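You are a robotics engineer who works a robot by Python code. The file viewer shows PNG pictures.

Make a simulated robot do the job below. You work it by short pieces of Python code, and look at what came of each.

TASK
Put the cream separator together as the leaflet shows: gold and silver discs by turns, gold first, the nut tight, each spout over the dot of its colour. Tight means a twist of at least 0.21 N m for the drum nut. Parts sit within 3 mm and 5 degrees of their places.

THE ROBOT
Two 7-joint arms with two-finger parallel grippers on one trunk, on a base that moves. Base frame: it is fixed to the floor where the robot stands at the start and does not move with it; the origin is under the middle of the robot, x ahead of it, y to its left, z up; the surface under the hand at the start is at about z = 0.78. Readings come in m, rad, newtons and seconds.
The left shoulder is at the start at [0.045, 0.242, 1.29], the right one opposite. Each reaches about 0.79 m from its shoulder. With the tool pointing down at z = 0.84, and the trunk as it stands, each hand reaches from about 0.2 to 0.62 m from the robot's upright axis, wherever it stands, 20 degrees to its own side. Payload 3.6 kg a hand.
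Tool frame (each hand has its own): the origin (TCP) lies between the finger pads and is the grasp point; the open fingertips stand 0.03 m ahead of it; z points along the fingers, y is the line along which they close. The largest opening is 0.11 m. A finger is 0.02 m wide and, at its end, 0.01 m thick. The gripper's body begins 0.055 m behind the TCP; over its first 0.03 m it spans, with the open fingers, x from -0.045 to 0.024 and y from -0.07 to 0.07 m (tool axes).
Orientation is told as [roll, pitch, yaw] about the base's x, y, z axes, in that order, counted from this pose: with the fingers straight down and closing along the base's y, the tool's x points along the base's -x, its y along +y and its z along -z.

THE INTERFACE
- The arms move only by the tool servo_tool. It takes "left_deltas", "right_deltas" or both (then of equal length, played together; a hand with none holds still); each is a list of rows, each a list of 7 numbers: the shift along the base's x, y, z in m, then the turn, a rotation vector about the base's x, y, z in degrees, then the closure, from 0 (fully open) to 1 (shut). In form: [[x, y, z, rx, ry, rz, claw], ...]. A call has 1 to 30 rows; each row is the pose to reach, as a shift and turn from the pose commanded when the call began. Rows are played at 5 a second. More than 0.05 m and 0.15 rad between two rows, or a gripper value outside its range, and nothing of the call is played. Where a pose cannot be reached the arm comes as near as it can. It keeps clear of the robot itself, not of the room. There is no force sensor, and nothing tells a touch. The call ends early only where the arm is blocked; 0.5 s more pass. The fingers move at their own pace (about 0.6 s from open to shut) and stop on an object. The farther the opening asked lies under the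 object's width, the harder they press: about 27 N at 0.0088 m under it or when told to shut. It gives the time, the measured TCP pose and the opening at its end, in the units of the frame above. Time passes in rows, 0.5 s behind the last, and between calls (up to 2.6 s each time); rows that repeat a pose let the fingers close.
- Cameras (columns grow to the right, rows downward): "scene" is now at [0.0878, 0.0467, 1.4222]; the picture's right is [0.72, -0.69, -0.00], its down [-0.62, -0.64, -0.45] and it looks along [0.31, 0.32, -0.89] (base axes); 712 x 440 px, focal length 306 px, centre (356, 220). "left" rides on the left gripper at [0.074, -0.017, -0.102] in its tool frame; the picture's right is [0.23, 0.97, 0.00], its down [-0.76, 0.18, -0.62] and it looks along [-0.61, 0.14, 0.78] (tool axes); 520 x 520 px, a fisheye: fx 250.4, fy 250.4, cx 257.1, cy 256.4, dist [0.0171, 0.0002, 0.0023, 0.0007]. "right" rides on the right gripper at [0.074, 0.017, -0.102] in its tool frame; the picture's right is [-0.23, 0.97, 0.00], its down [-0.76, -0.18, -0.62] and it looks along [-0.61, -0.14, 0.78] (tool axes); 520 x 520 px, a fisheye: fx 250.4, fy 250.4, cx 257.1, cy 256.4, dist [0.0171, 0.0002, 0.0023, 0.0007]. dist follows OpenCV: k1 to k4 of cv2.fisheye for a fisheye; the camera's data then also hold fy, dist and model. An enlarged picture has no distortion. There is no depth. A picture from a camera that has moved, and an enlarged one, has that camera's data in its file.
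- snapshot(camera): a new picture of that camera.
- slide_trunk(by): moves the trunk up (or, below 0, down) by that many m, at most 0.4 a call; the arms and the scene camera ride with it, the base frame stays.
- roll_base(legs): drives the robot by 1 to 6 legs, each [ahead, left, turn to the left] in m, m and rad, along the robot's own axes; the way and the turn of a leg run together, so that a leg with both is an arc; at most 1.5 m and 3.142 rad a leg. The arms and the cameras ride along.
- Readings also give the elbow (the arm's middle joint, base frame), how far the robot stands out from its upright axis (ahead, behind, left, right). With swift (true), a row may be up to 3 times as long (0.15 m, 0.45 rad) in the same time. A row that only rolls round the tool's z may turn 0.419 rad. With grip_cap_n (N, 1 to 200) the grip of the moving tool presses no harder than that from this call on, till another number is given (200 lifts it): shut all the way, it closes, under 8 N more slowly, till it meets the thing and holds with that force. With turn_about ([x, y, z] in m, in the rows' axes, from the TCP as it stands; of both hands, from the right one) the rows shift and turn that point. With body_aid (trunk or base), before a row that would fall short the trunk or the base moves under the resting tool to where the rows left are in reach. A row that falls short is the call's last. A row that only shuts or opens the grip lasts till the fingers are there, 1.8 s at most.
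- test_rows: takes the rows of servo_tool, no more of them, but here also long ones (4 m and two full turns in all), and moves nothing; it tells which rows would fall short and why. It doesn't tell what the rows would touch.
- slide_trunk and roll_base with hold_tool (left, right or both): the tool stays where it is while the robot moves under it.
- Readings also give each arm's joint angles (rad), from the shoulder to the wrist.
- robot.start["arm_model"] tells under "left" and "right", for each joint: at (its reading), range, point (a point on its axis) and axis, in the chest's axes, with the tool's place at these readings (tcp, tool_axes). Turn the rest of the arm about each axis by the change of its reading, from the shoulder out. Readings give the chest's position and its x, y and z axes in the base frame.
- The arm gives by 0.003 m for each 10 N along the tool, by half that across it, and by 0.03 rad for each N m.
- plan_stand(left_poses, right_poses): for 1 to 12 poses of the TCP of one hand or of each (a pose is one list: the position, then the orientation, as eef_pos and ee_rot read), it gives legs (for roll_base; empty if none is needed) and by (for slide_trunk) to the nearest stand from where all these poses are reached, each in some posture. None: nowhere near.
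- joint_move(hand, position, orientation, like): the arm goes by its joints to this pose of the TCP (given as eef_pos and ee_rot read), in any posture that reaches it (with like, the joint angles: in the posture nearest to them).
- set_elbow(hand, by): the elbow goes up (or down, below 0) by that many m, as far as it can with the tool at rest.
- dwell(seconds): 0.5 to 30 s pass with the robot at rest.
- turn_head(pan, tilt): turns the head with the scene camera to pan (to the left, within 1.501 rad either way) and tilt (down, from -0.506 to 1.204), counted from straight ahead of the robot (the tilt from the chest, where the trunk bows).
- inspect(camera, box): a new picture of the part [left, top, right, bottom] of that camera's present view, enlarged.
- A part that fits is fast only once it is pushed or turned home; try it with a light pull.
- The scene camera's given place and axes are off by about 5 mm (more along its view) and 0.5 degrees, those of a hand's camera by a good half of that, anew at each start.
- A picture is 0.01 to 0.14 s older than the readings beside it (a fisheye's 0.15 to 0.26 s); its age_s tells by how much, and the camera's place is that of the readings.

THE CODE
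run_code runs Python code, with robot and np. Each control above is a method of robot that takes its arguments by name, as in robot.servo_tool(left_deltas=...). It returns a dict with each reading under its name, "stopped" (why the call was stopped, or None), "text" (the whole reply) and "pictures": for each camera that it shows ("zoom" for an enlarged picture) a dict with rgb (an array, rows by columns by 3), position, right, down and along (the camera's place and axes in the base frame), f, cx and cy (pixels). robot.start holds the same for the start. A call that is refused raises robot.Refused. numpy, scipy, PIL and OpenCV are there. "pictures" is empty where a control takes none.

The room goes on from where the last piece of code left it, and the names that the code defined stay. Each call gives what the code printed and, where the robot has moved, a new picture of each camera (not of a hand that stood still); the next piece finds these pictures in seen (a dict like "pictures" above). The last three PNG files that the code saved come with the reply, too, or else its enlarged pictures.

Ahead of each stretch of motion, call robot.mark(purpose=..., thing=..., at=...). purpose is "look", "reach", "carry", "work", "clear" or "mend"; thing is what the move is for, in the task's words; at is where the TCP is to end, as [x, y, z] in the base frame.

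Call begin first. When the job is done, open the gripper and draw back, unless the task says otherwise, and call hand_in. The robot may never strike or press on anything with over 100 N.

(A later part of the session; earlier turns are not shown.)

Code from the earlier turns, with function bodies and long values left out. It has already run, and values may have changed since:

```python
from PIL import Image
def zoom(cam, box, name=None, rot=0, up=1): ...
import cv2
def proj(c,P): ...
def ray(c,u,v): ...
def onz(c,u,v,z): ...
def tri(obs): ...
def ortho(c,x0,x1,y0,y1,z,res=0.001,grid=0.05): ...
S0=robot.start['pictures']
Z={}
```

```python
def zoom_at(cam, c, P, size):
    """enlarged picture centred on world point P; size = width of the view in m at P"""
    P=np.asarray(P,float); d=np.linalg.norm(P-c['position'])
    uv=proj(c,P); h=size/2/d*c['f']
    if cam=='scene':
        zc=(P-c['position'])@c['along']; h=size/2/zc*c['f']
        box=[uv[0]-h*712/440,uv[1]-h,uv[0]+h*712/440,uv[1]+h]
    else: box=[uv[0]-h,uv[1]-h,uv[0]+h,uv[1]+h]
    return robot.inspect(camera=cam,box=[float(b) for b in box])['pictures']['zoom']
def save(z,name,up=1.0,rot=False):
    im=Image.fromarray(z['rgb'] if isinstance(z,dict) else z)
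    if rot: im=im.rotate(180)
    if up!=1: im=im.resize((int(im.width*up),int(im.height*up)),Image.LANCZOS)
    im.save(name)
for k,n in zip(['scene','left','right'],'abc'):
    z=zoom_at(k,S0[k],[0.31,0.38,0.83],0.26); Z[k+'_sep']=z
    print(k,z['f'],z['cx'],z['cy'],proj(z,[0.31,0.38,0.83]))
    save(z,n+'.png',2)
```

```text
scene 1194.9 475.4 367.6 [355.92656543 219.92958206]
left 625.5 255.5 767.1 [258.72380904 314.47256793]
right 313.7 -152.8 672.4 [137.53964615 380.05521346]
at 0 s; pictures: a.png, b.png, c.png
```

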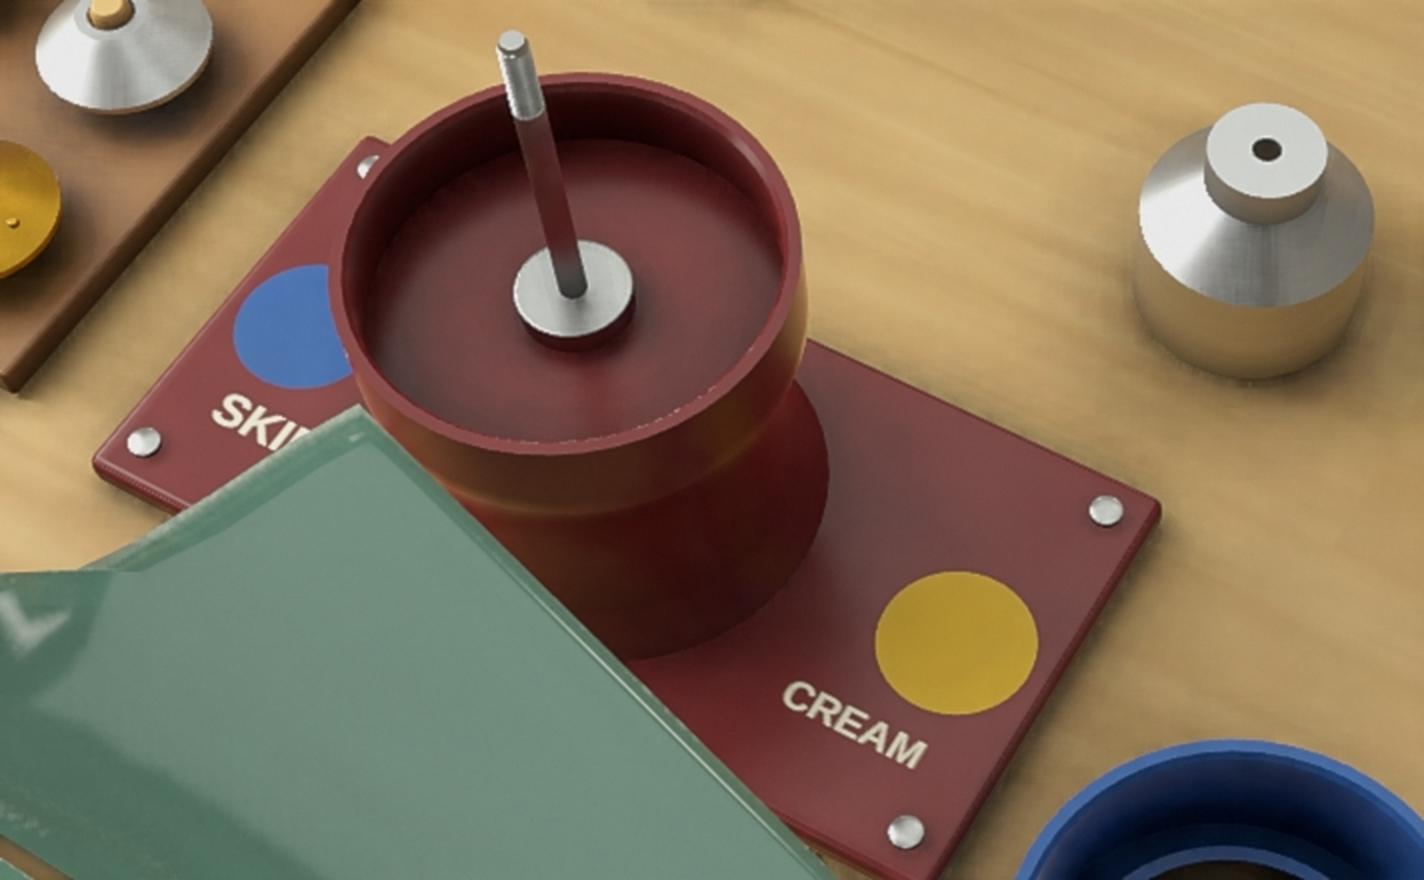

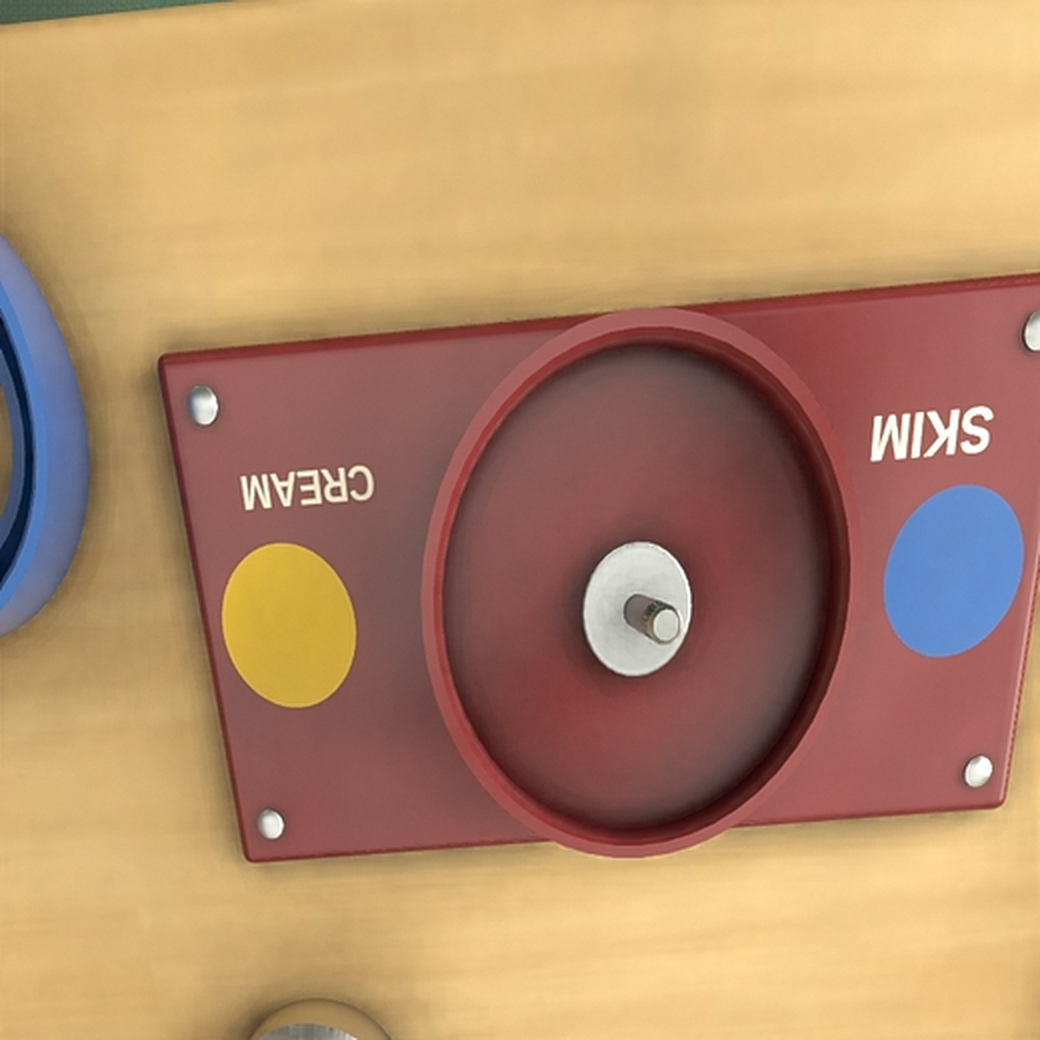

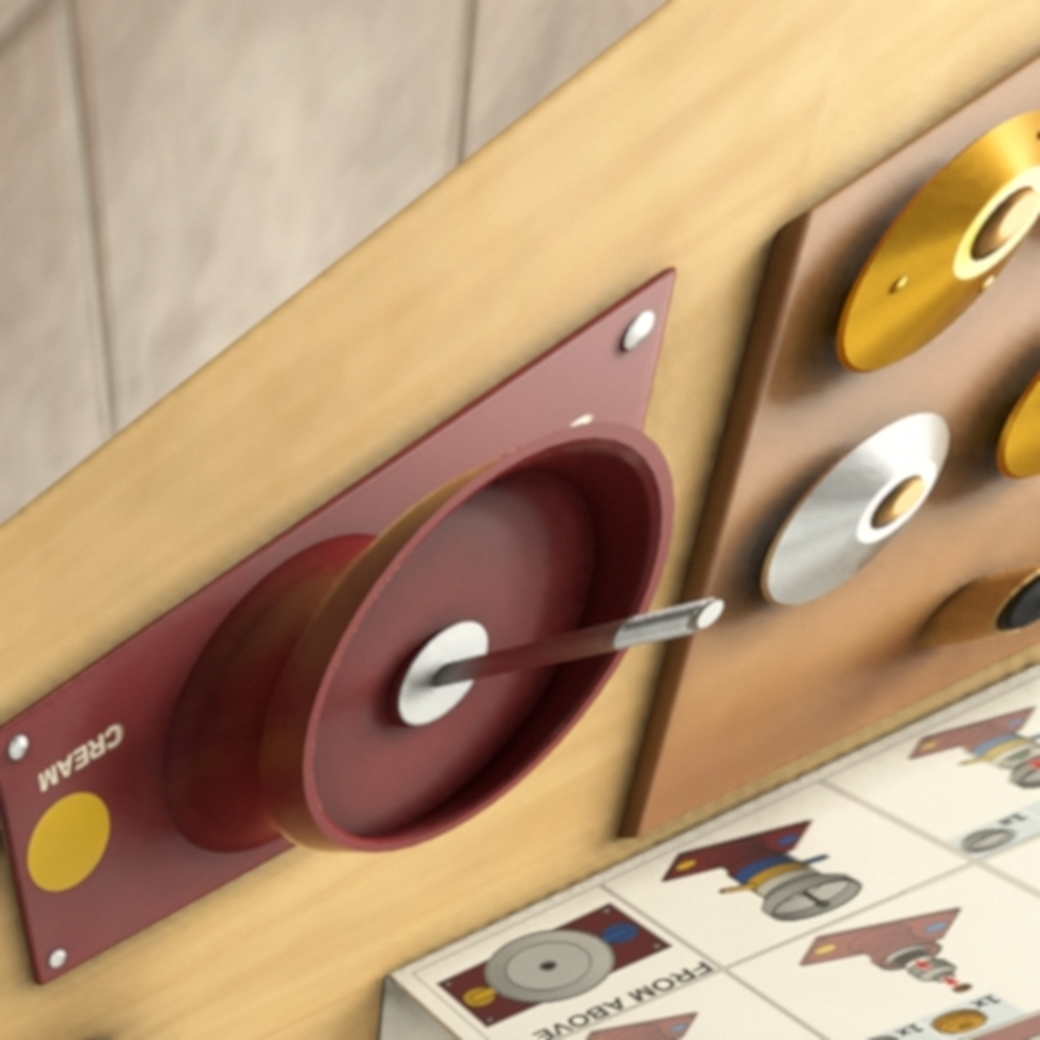

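```python
def o(z,u,v,up): return (z,(u+0.5)/up-0.5,(v+0.5)/up-0.5)
a,b,c=Z['scene_sep'],Z['left_sep'],Z['right_sep']
pts={'screw_far_right':[o(a,1106,510,2),o(b,271,824,2),o(c,57,958,2)],
'screw_near_right':[o(a,906,831,2),o(b,203,405,2),o(c,18,746,2)],
'screw_near_left':[o(a,144,441,2),o(c,639,329,2)],
'ydot':[o(a,956,642,2),o(b,289,625,2),o(c,69,841,2)],
'spindle_top':[o(a,513,41,2),o(b,665,626,2),o(c,710,612,2)],
'collar':[o(a,574,288,2),o(b,638,608,2),o(c,443,673,2)],
}
np.set_printoptions(precision=4,suppress=True,linewidth=160)
for k,v in pts.items():
    p,e=tri(v); print(k,p,np.array(e), 'LR',tri(v[-2:])[0])
print(tri([o(Z['s_tank'],456,364,1.5),o(Z['r_tank'],399,384,1.8)]))
```

```text
screw_far_right [0.3944 0.2991 0.7847] [0.0039 0.0014 0.0042] LR [0.3942 0.2997 0.7771]
screw_near_right [0.2758 0.2634 0.7825] [0.0027 0.0017 0.0042] LR [0.2745 0.2635 0.7762]
screw_near_left [0.1939 0.5212 0.7917] [0.0034 0.0034] LR [0.1939 0.5212 0.7917]
ydot [0.329  0.2984 0.7838] [0.0032 0.0015 0.0041] LR [0.3281 0.299  0.7773]
spindle_top [0.2932 0.4114 0.9801] [0.0034 0.0016 0.0038] LR [0.2929 0.4116 0.9757]
collar [0.2935 0.4122 0.8827] [0.003  0.0011 0.0038] LR [0.2929 0.413  0.8772]
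(array([0.6036, 0.1206, 0.9075]), [0.00023513463944670993, 0.00023513463944670722])
at 0 s; pictures: none, as the robot has not moved
```

```python
A=np.radians(16.6)
def uv2(u,v,z): return np.array([u*np.cos(A)-v*np.sin(A),u*np.sin(A)+v*np.cos(A),z])
def pose(p,yaw=A,pitch=0): return [float(x) for x in p]+[0.0,float(pitch),float(yaw)]
sep=[0.293,0.412]
def ps(l,r):
    try:
        kw={}
        if l: kw['left_poses']=l
        if r: kw['right_poses']=r
        x=robot.plan_stand(**kw); print(x['text'] if isinstance(x,dict) else x)
    except Exception as e: print('ERR',e)
ps(None,[pose([0.67,0.28,0.85]),pose(sep+[0.95]),pose(sep+[1.08])])
ps([pose([0.67,0.28,0.85]),pose(sep+[0.95]),pose(sep+[1.08])],None)
ps([pose([0.14,0.83,0.84]),pose([0.29,0.87,0.85]),pose(sep+[0.95]),pose(sep+[1.08])],None)
ps([pose([0.14,0.83,0.84]),pose([0.29,0.87,0.85]),pose(sep+[0.95]),pose(sep+[1.08])],[pose([0.67,0.28,0.85]),pose([0.355,-0.05,0.84]),pose(sep+[0.95]),pose(sep+[1.08])])
ps(None,[pose([0.355,-0.05,0.84]),pose(sep+[0.95]),pose(sep+[1.08])])
```

```text
legs: [[0.075, 0.225, 0.0], [0.0, 0.0, 0.524]]
by: -0.1
legs: [[0.15, -0.075, 0.0]]
by: -0.1
legs: [[-0.075, 0.225, 0.0]]
by: -0.2
legs: [[-0.15, 0.225, 0.0], [0.0, 0.0, 0.524]]
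by: -0.4
legs: [[0.0, 0.3, 0.0]]
by: 0.0
at 0 s; pictures: scene
```

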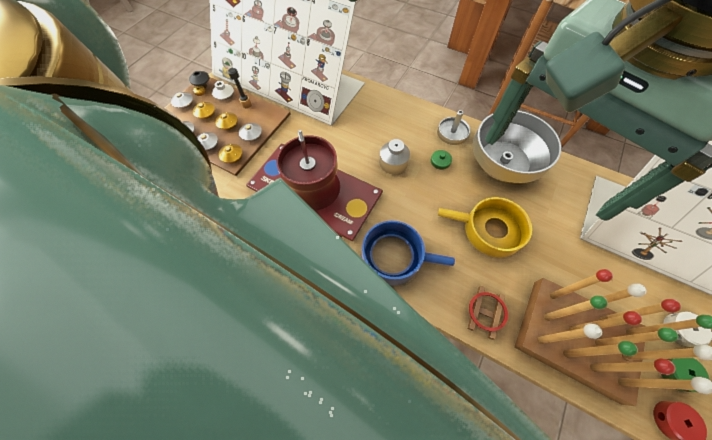

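```python
def virt(c, target, fov=60, n=800, up=(1,0,0)):
    """re-aim a picture: pinhole view from the same place looking at target"""
    al=np.asarray(target,float)-c['position']; al/=np.linalg.norm(al)
    upv=np.asarray(up,float)
    rt=np.cross(al,upv); rt/=np.linalg.norm(rt); dn=np.cross(al,rt)
    f=n/2/np.tan(np.radians(fov/2)); cx=(n-1)/2
    U,V=np.meshgrid(np.arange(n),np.arange(n))
    D=al+((U-cx)/f)[...,None]*rt+((V-cx)/f)[...,None]*dn
    uv=proj(c,c['position']+D).astype(np.float32)
    out={k:v for k,v in c.items() if k not in('rgb','dist','model','fy')}
    out.update(rgb=cv2.remap(c['rgb'],uv[...,0],uv[...,1],cv2.INTER_CUBIC),right=rt,down=dn,along=al,f=f,cx=cx,cy=cx)
    return out
save(virt(S0['right'],[0.1,0.05,0.5],90),'a.png')
save(virt(S0['left'],[0.1,0.4,0.5],110),'b.png')
save(robot.inspect(camera='right',box=[130,0,330,100])['pictures']['zoom'],'c.png',1.5,True)
```

```text
at 0 s; pictures: a.png, b.png, c.png
```

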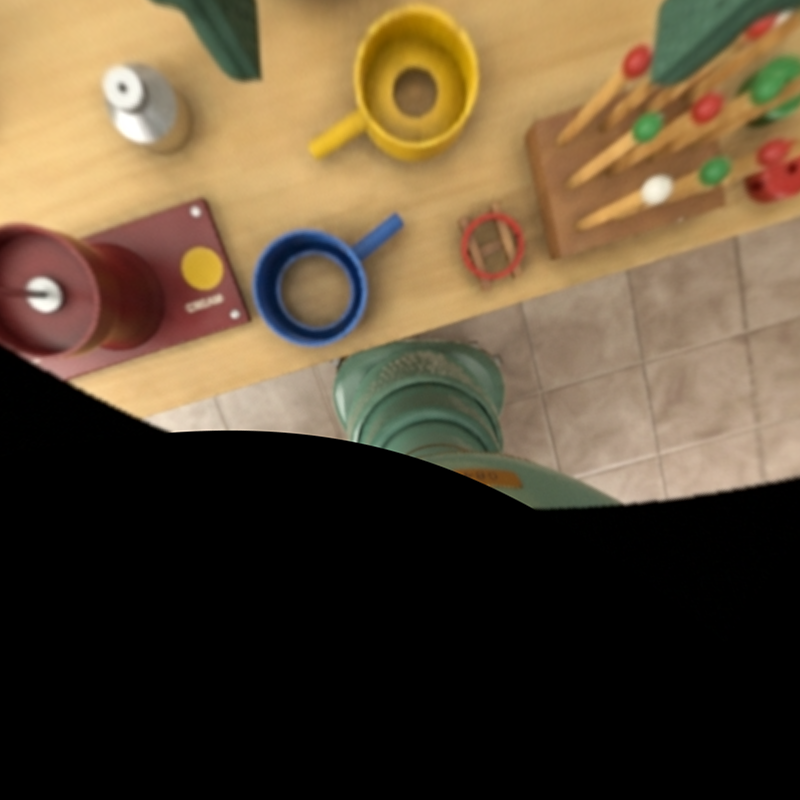

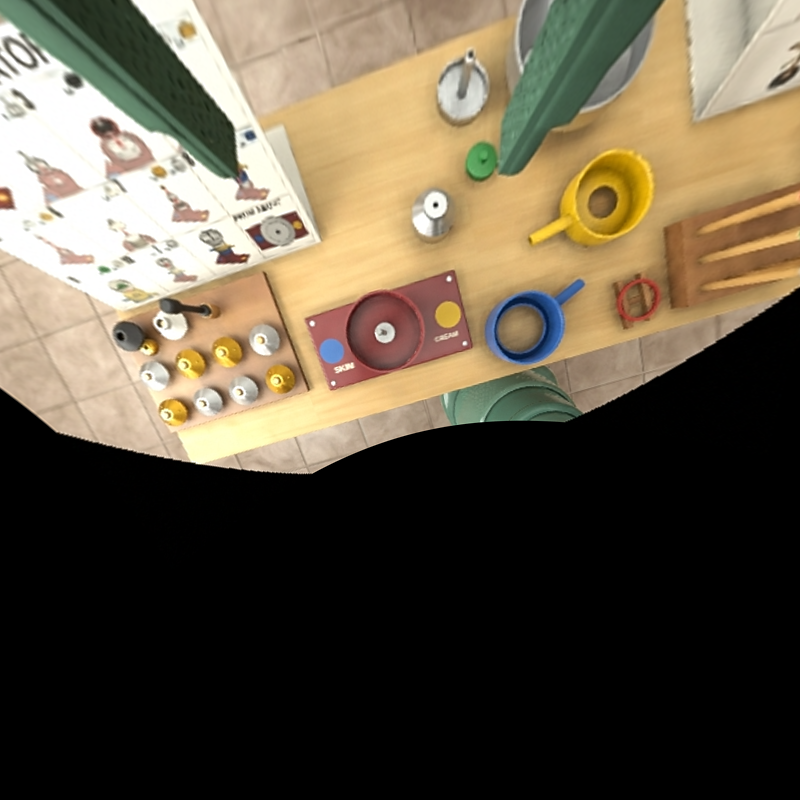

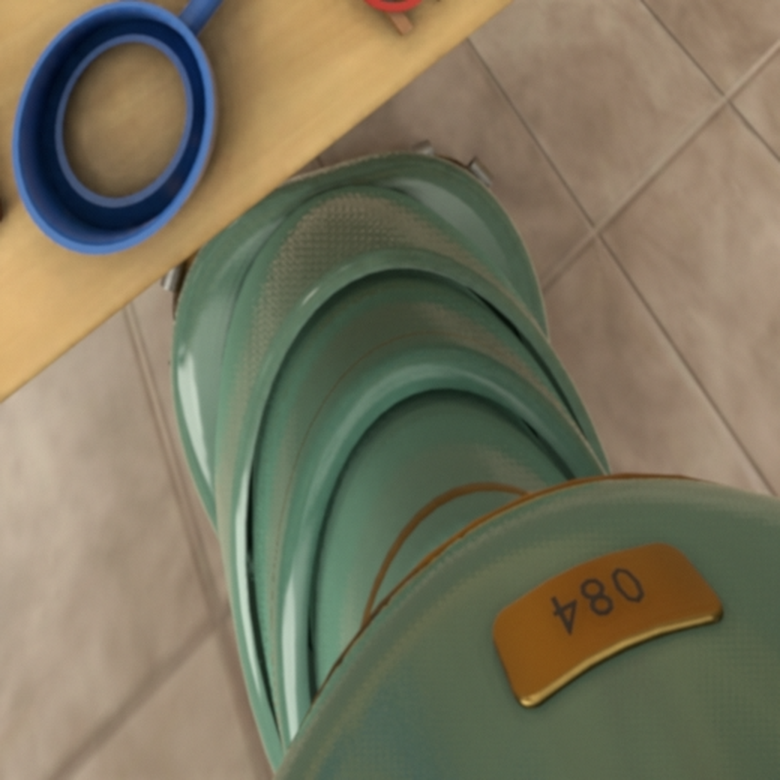

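```python
save(S0['left'],'a.png',2.4,True)
save(S0['right'],'b.png',2.4,True)
save(S0['scene'],'c.png',2)
```

```text
at 0 s; pictures: a.png, b.png, c.png
```

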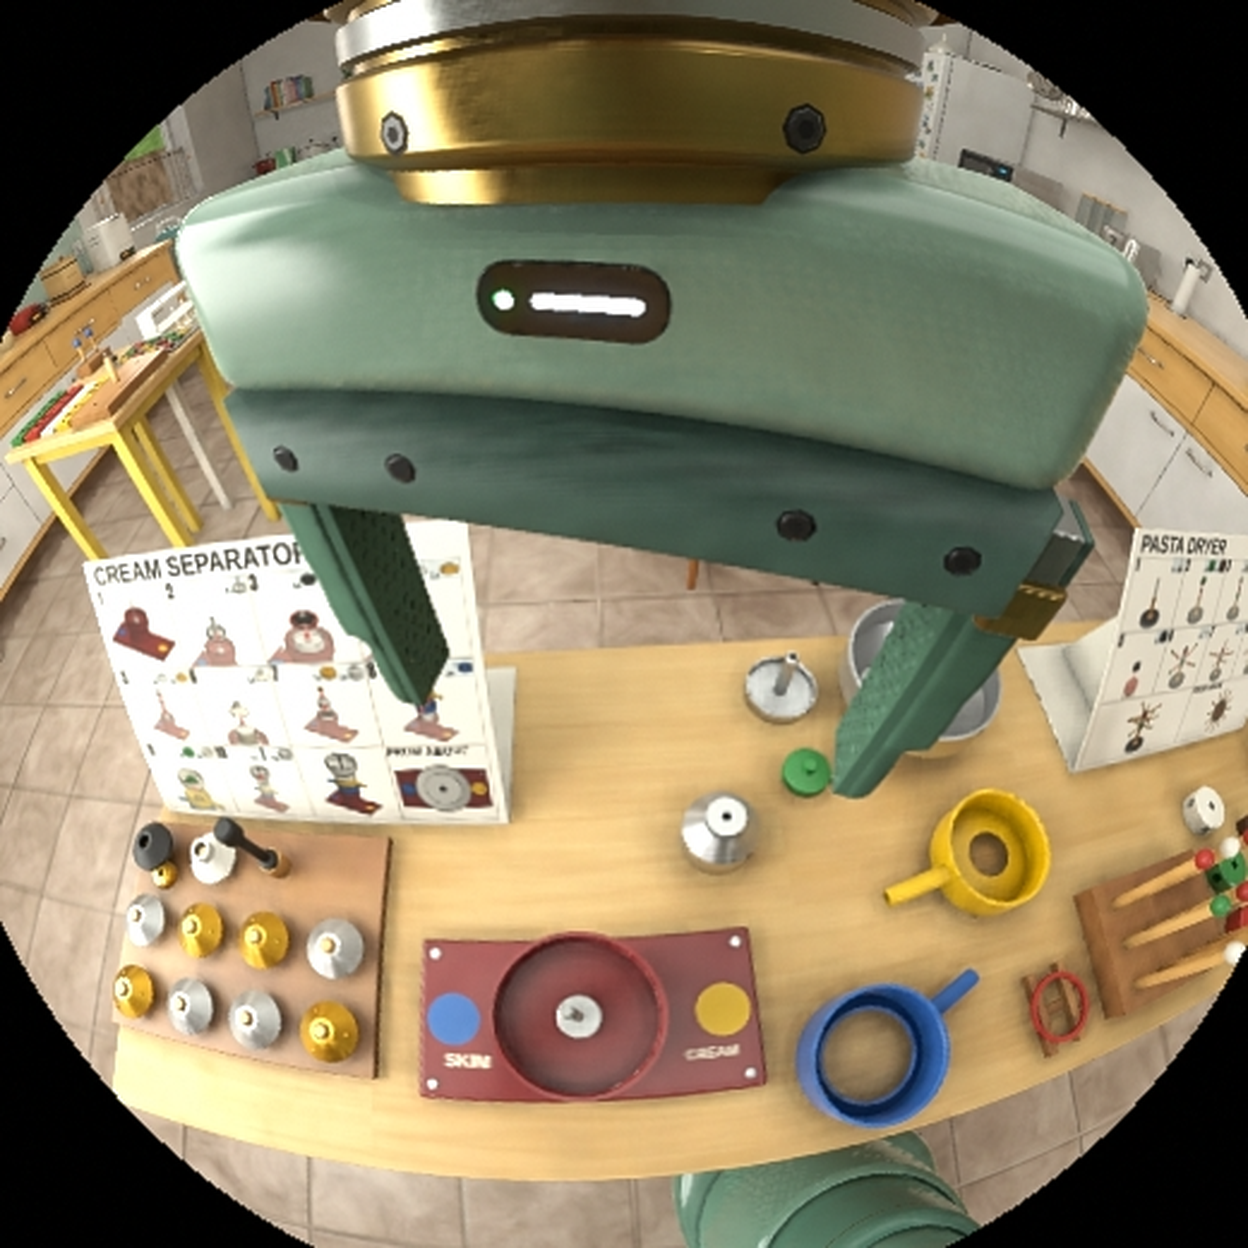

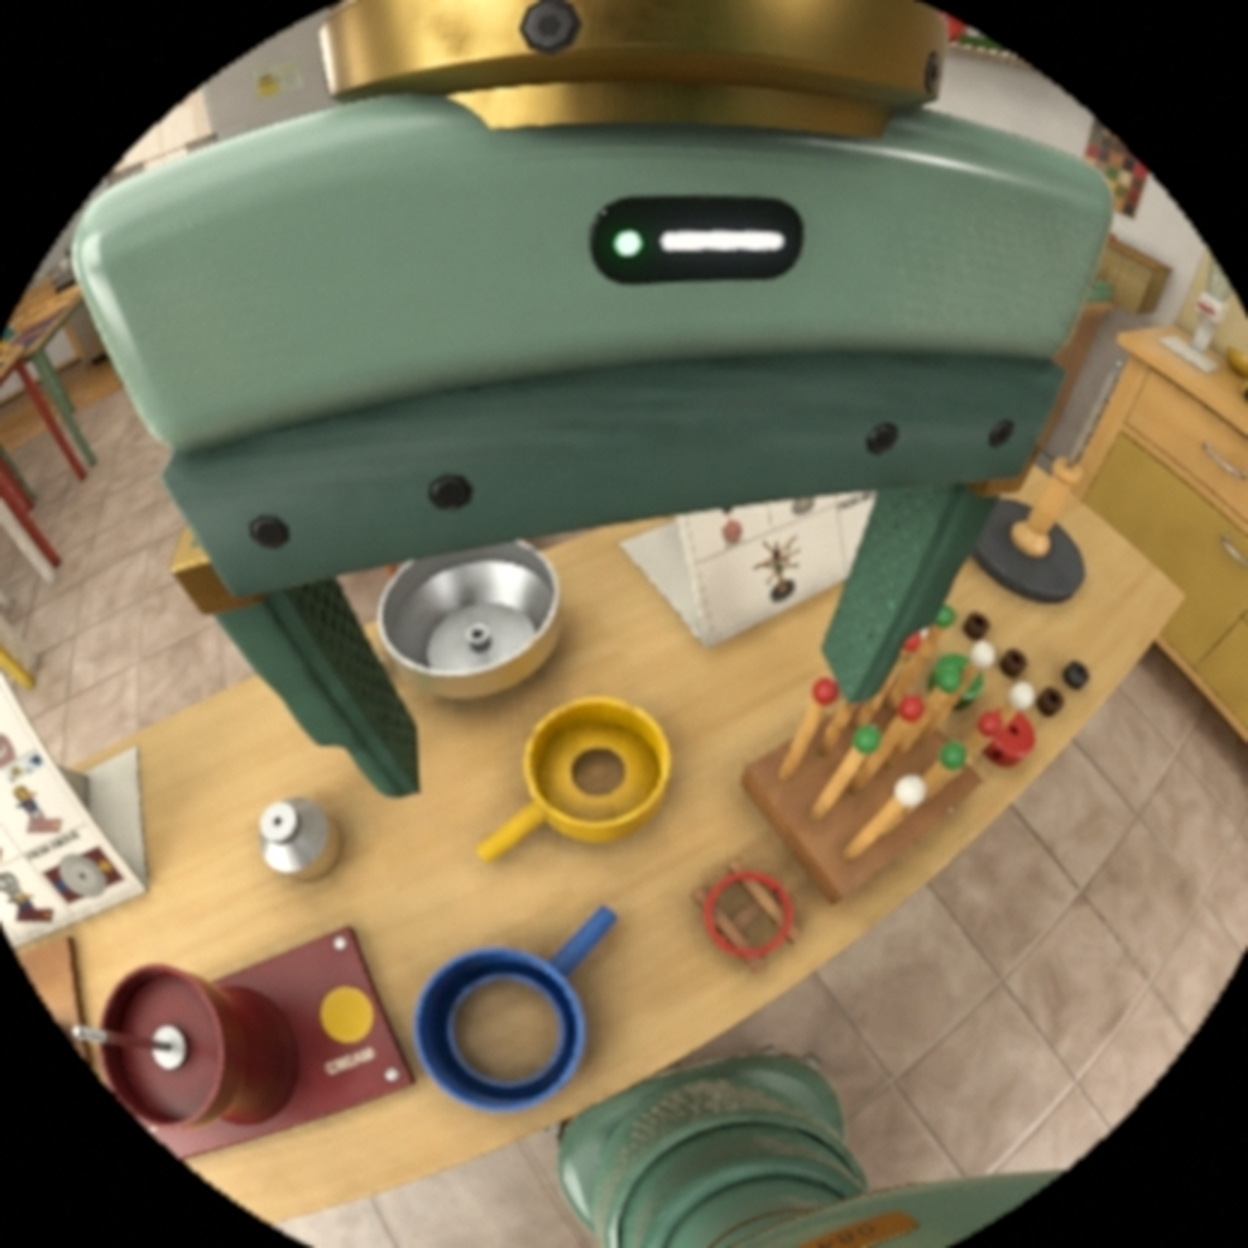

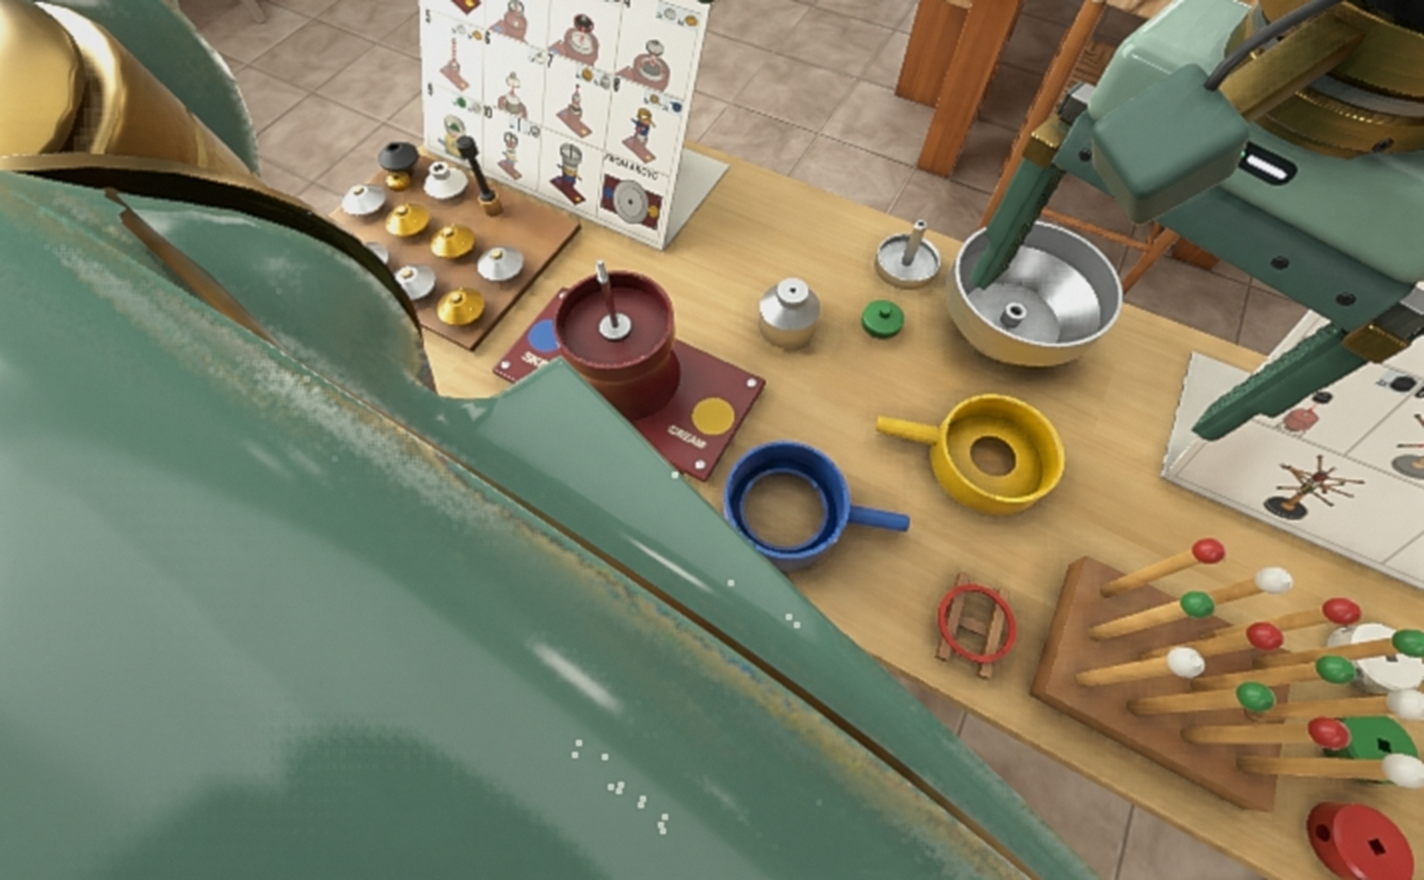

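```python
save(robot.inspect(camera='left',box=[20,195,105,280])['pictures']['zoom'],'a.png',1.8,True)
save(robot.inspect(camera='right',box=[450,140,519,220])['pictures']['zoom'],'b.png',1.8,True)
save(robot.inspect(camera='right',box=[200,240,280,320])['pictures']['zoom'],'c.png',1.8,True)
```

```text
at 0 s; pictures: a.png, b.png, c.png
```

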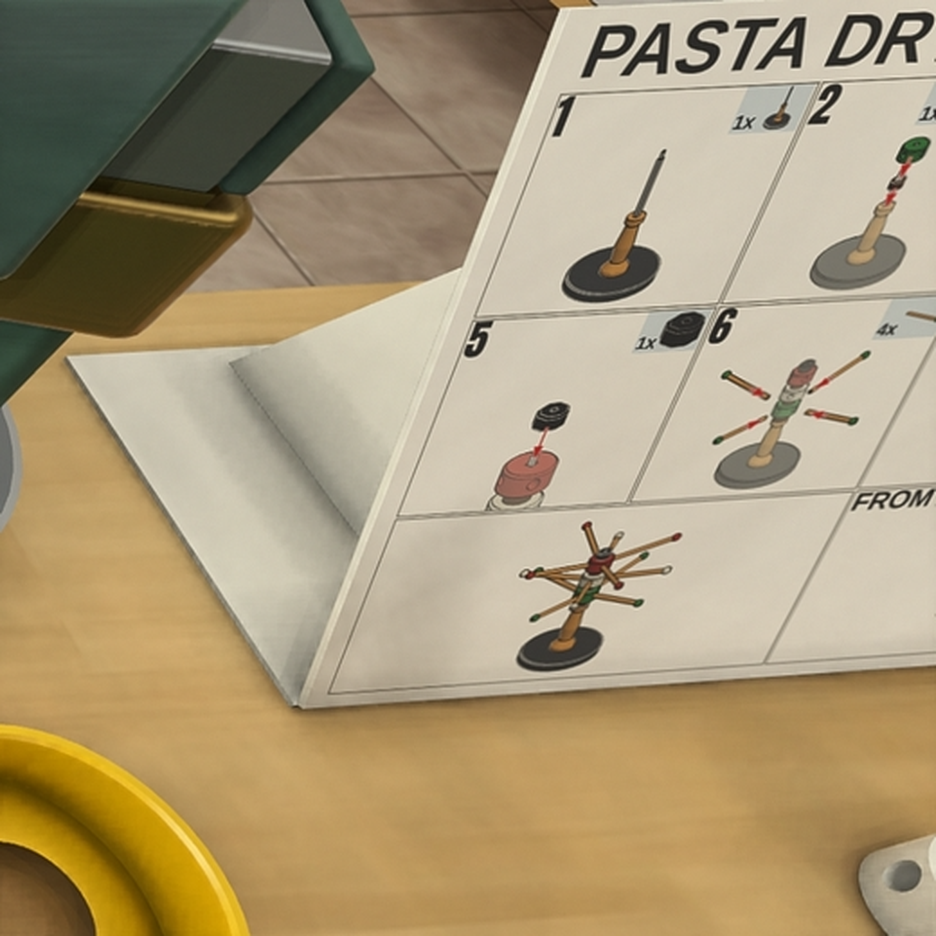

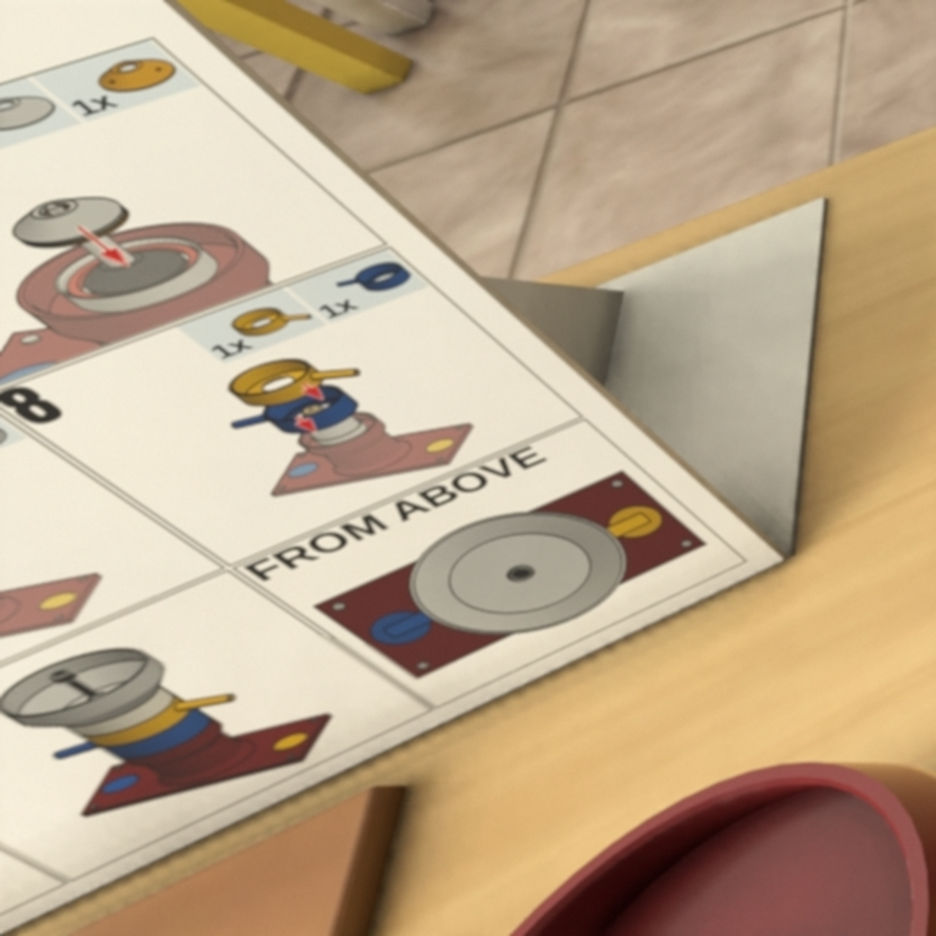

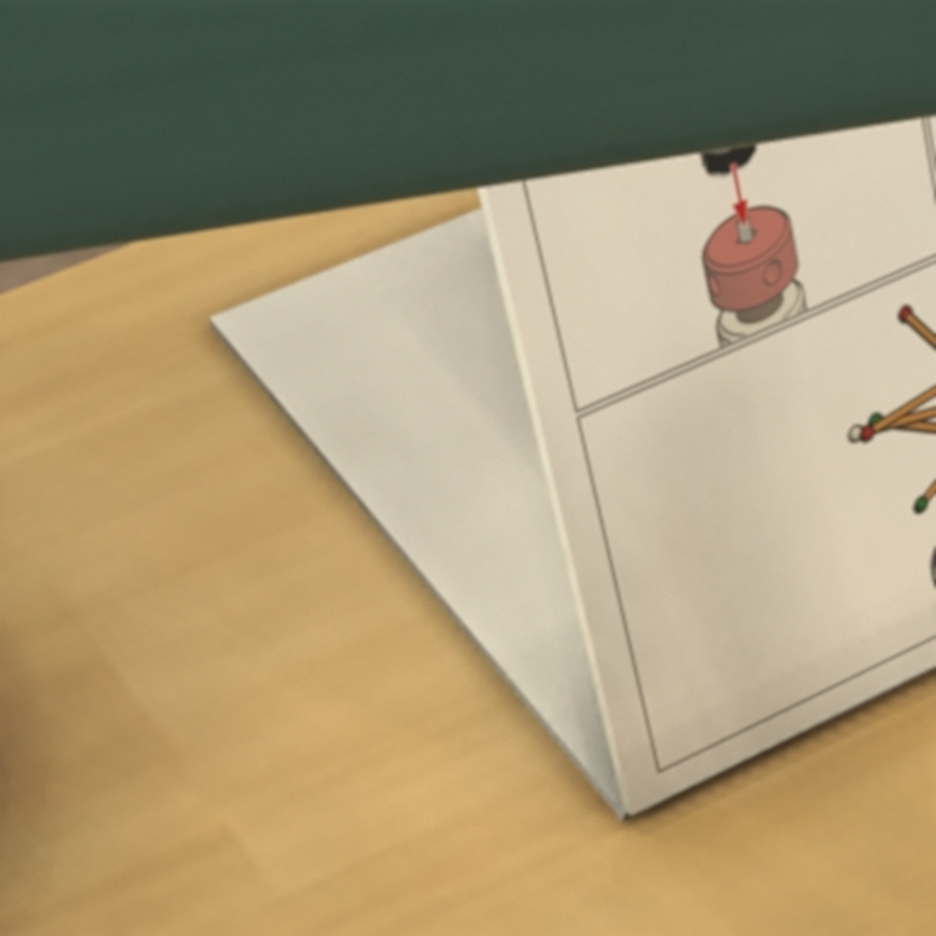

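```python
from scipy.spatial.transform import Rotation as Rot
from scipy.optimize import least_squares
from scipy.ndimage import map_coordinates, gaussian_filter
CAL={'scene':np.zeros(6),'left':np.zeros(6),'right':np.zeros(6)}
def cor(v,cal=None):
    cal=(cal or CAL)[v['cam']]
    R=np.stack([v['right'],v['down'],v['along']],1)
    U,_,Vt=np.linalg.svd(R); R=U@Vt
    R2=R@Rot.from_rotvec(cal[3:6]).as_matrix()
    out=dict(v); out.update(position=v['position']+R@cal[:3],right=R2[:,0],down=R2[:,1],along=R2[:,2],cx=v['cx']-0.5,cy=v['cy']-0.5)
    return out
def tag(v,cam): v=dict(v); v['cam']=cam; return v
for k in Z: Z[k]['cam']={'s':'scene','l':'left','r':'right'}[k[0]]
S0={k:tag(v,k) for k,v in S0.items()}
def circ(x,y,z,r,n=120,a0=0,a1=360):
    a=np.radians(np.linspace(a0,a1,n,endpoint=False)); return np.stack([x+r*np.cos(a),y+r*np.sin(a),np.full(n,z)],1)
def look(cam,P,size,cur=None):
    """enlarged picture that covers a ball of diameter size round P"""
    cur=cur or tag(robot.snapshot(camera=cam)['pictures'][cam],cam)
    c=cor(cur); P=np.asarray(P,float)
    d=P-c['position']; d/=np.linalg.norm(d)
    e1=np.cross(d,c['down']); e1/=np.linalg.norm(e1); e2=np.cross(d,e1)
    a=np.linspace(0,2*np.pi,24)
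    uv=proj(c,P+size/2*(np.cos(a)[:,None]*e1+np.sin(a)[:,None]*e2))
    H,W=cur['rgb'].shape[:2]
    lo=np.clip(uv.min(0),0,[W-8,H-8]); hi=np.clip(uv.max(0),8,[W,H])
    z=robot.inspect(camera=cam,box=[float(lo[0]),float(lo[1]),float(hi[0]),float(hi[1])])['pictures']['zoom']
    return tag(z,cam)
def show(v,name,P=None,size=None,circles=(),pts=(),n=900,up=(0,0,1),uvpts=()):
    """re-aimed view (upright) with model circles; returns the virtual camera"""
    c=cor(v)
    if P is None:
        w=c; im=np.ascontiguousarray(v['rgb']).copy()
    else:
        P=np.asarray(P,float); dist=np.linalg.norm(P-c['position'])
        d=(P-c['position'])/dist
        if abs(d[2])>0.97: up=(np.cos(A),np.sin(A),0)
        w=virt(c,P,np.degrees(2*np.arctan(size/2/dist)),n,up); im=w['rgb'].copy()
    for q in circles:
        for u in proj(w,circ(*q[:4],n=60)):
            if np.all(np.abs(u)<1e4): cv2.circle(im,(int(round(u[0]*8)),int(round(u[1]*8))),8,(255,0,255),-1,cv2.LINE_AA,3)
    for p in pts:
        u=proj(w,p); cv2.drawMarker(im,(int(round(u[0])),int(round(u[1]))),(0,255,255),cv2.MARKER_CROSS,12,1)
    for (uu,vv) in uvpts:
        u=proj(w,c['position']+ray(c,uu,vv)); cv2.circle(im,(int(round(u[0]*8)),int(round(u[1]*8))),10,(0,255,0),-1,cv2.LINE_AA,3)
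    if name: Image.fromarray(im).save(name)
    w=dict(w); w['im']=im; w['src']=v; w['srcc']=c
    return w
def pick(w,u,v):
    """a pixel of a shown view -> (source view, u, v)"""
    q=proj(w['srcc'],w['position']+ray(w,u,v)); return (w['src'],float(q[0]),float(q[1]))
def tri2(obs): return tri([(cor(v),a,b) for v,a,b in obs])
def rays(c,uv):
    uv=np.asarray(uv,float)
    if c.get('model')=='fisheye': return np.array([ray(c,*q) for q in uv])
    D=c['along']+((uv[:,0]-c['cx'])/c['f'])[:,None]*c['right']+((uv[:,1]-c['cy'])/c['f'])[:,None]*c['down']
    return D/np.linalg.norm(D,axis=1)[:,None]
def fitz(v,uv,z):
    c=cor(v); D=rays(c,uv); P=c['position']+D*((z-c['position'][2])/D[:,2])[:,None]
    M=np.c_[2*P[:,0],2*P[:,1],np.ones(len(P))]; s=np.linalg.lstsq(M,P[:,0]**2+P[:,1]**2,rcond=None)[0]
    r=np.sqrt(s[2]+s[0]**2+s[1]**2)
    return np.array([s[0],s[1],z,r]),np.std(np.hypot(P[:,0]-s[0],P[:,1]-s[1]))
def U(l,up): return (np.array(l,float)+0.5)/up-0.5
rs=U([(257,225),(300,130),(600,82),(760,200),(805,320),(740,440),(590,484),(400,437),(290,330)],1.5)
rr=U([(106,525),(190,360),(500,234),(720,310),(787,450),(720,605),(220,705)],1.8)
rl=U([(118,410),(200,260),(330,228),(725,440),(773,570),(700,700),(580,741)],1.8)
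for z in (0.82,0.85,0.88,0.91):
    print(fitz(Z['s_tank'],rs,z),fitz(Z['r_tank'],rr,z),fitz(Z['l_tank'],rl,z))
```

```text
(array([0.7534, 0.1419, 0.82  , 0.1034]), np.float64(0.0018903733807653798)) (array([0.7326, 0.1421, 0.82  , 0.102 ]), np.float64(0.0006836042843568701)) (array([0.726 , 0.1211, 0.82  , 0.0994]), np.float64(0.0008630982532479563))
(array([0.7202, 0.1372, 0.85  , 0.0983]), np.float64(0.0017962000140716698)) (array([0.7036, 0.1372, 0.85  , 0.0956]), np.float64(0.0006405018704629826)) (array([0.7008, 0.1355, 0.85  , 0.0937]), np.float64(0.0008135518552428805))
(array([0.6871, 0.1324, 0.88  , 0.0931]), np.float64(0.001702026647377937)) (array([0.6747, 0.1323, 0.88  , 0.0891]), np.float64(0.000597399456569124)) (array([0.6756, 0.1499, 0.88  , 0.088 ]), np.float64(0.0007640054572378445))
(array([0.6539, 0.1277, 0.91  , 0.088 ]), np.float64(0.0016078532806842157)) (array([0.6457, 0.1274, 0.91  , 0.0827]), np.float64(0.0005542970426752247)) (array([0.6504, 0.1643, 0.91  , 0.0823]), np.float64(0.0007144590592328143))
at 0 s; pictures: none, as the robot has not moved
```

```python
robot.mark(purpose='look',thing='float chamber',at=[0.3465,0.0475,1.1935])
r=robot.turn_head(pan=-0.75,tilt=0.6)
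print(r['text'])
H1=tag(robot.snapshot(camera='scene')['pictures']['scene'],'scene')
save(H1,'a.png',2)
```

```text
time_s: 2.0
left_eef_pos: [0.3601, 0.3895, 1.2388]
left_ee_rot: [0.0, -0.001, 0.001]
left_width: 0.1102
left_joint angles: [1.765, 1.339, -1.234, 1.997, 2.857, -2.594, 1.768]
left_elbow: [0.1433, 0.5402, 1.3103]
right_eef_pos: [0.3465, 0.0475, 1.1935]
right_ee_rot: [0.0, -0.001, 0.0]
right_width: 0.1101
right_joint angles: [2.08, 0.089, -1.702, 1.766, 2.499, -1.688, 2.126]
right_elbow: [0.3316, -0.2394, 1.417]
trunk travel left (down, up): [-0.404, 0.359]
robot x, y, heading: [-0.002, -0.0032, 0.001]
stands out: [0.413, 0.284, 0.608, 0.306]
chest position: [0.026, -0.0002, 1.2906]
chest axes: [[0.9975, 0.0, -0.0708], [0.0, 1.0, -0.0002], [0.0708, 0.0002, 0.9975]]
head pan, tilt: [-0.75, 0.602]
at 2 s; pictures: scene, a.png
```

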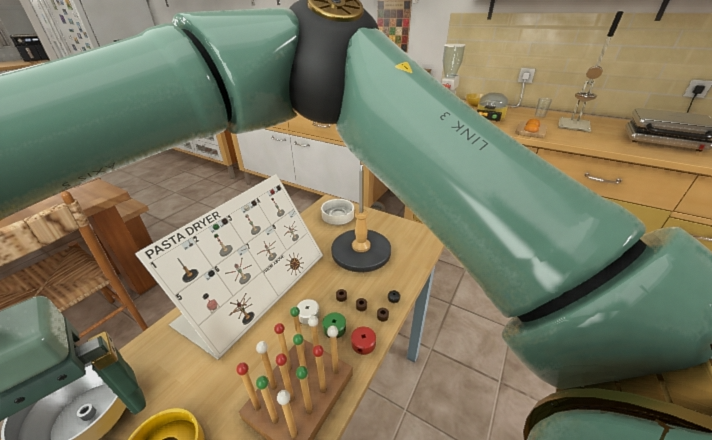

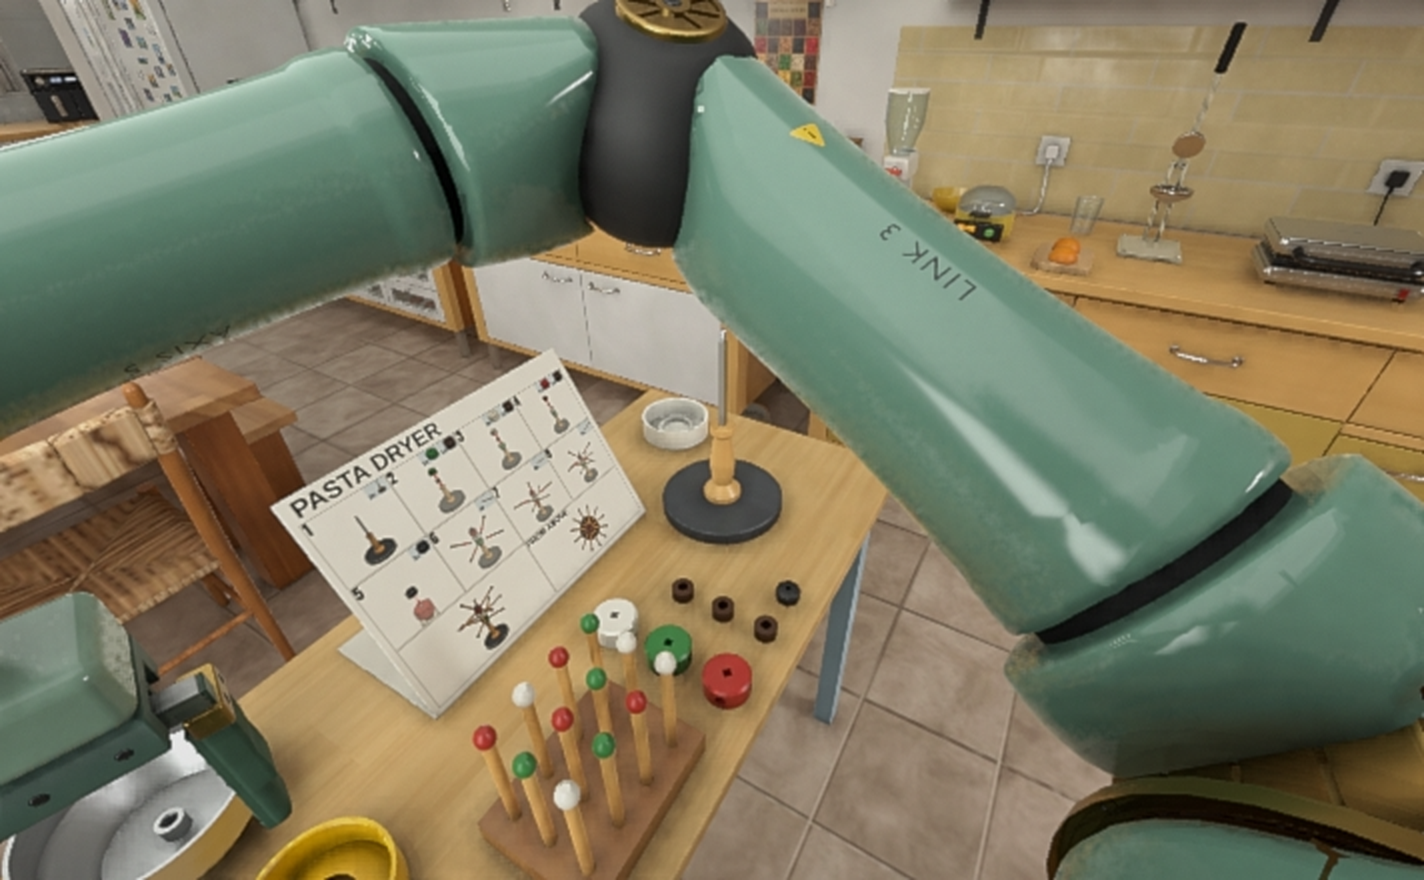

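```python
z=tag(robot.inspect(camera='scene',box=[295,170,405,245])['pictures']['zoom'],'scene'); Z['s_ch0']=z
save(z,'a.png',2)
z=tag(robot.inspect(camera='scene',box=[260,150,460,290])['pictures']['zoom'],'scene'); Z['s_ch1']=z
save(z,'b.png',2)
c=cor(H1)
def touv(p): return np.array([p[0]*np.cos(A)+p[1]*np.sin(A),-p[0]*np.sin(A)+p[1]*np.cos(A),p[2]])
for n,(u,v,zz) in dict(chamber=(337.5,208,0.815),stand=(361,250,0.795),corner_far=(326,195,0.775),corner_near=(447,237,0.775),leafL=(218,358,0.775),leafR=(323,256,0.775),leg=(412,361,0)).items():
    p=onz(c,u,v,zz); print(n,p,touv(p))
Image.fromarray(ortho(c,0.2,1.2,-1.2,0.1,0.775,0.00125,0.1)).save('c.png')
```

```text
chamber [ 0.9049 -0.7056  0.815 ] [ 0.6657 -0.9347  0.815 ]
stand [ 0.6742 -0.6131  0.795 ] [ 0.4709 -0.7801  0.795 ]
corner_far [ 1.0725 -0.7779  0.775 ] [ 0.8055 -1.0519  0.775 ]
corner_near [ 0.5294 -0.9109  0.775 ] [ 0.2471 -1.0242  0.775 ]
leafL [ 0.637  -0.1038  0.775 ] [ 0.5808 -0.2815  0.775 ]
leafR [ 0.756  -0.5139  0.775 ] [ 0.5777 -0.7085  0.775 ]
leg [ 0.5485 -0.8608  0.    ] [ 0.2797 -0.9816  0.    ]
at 2 s; pictures: a.png, b.png, c.png
```

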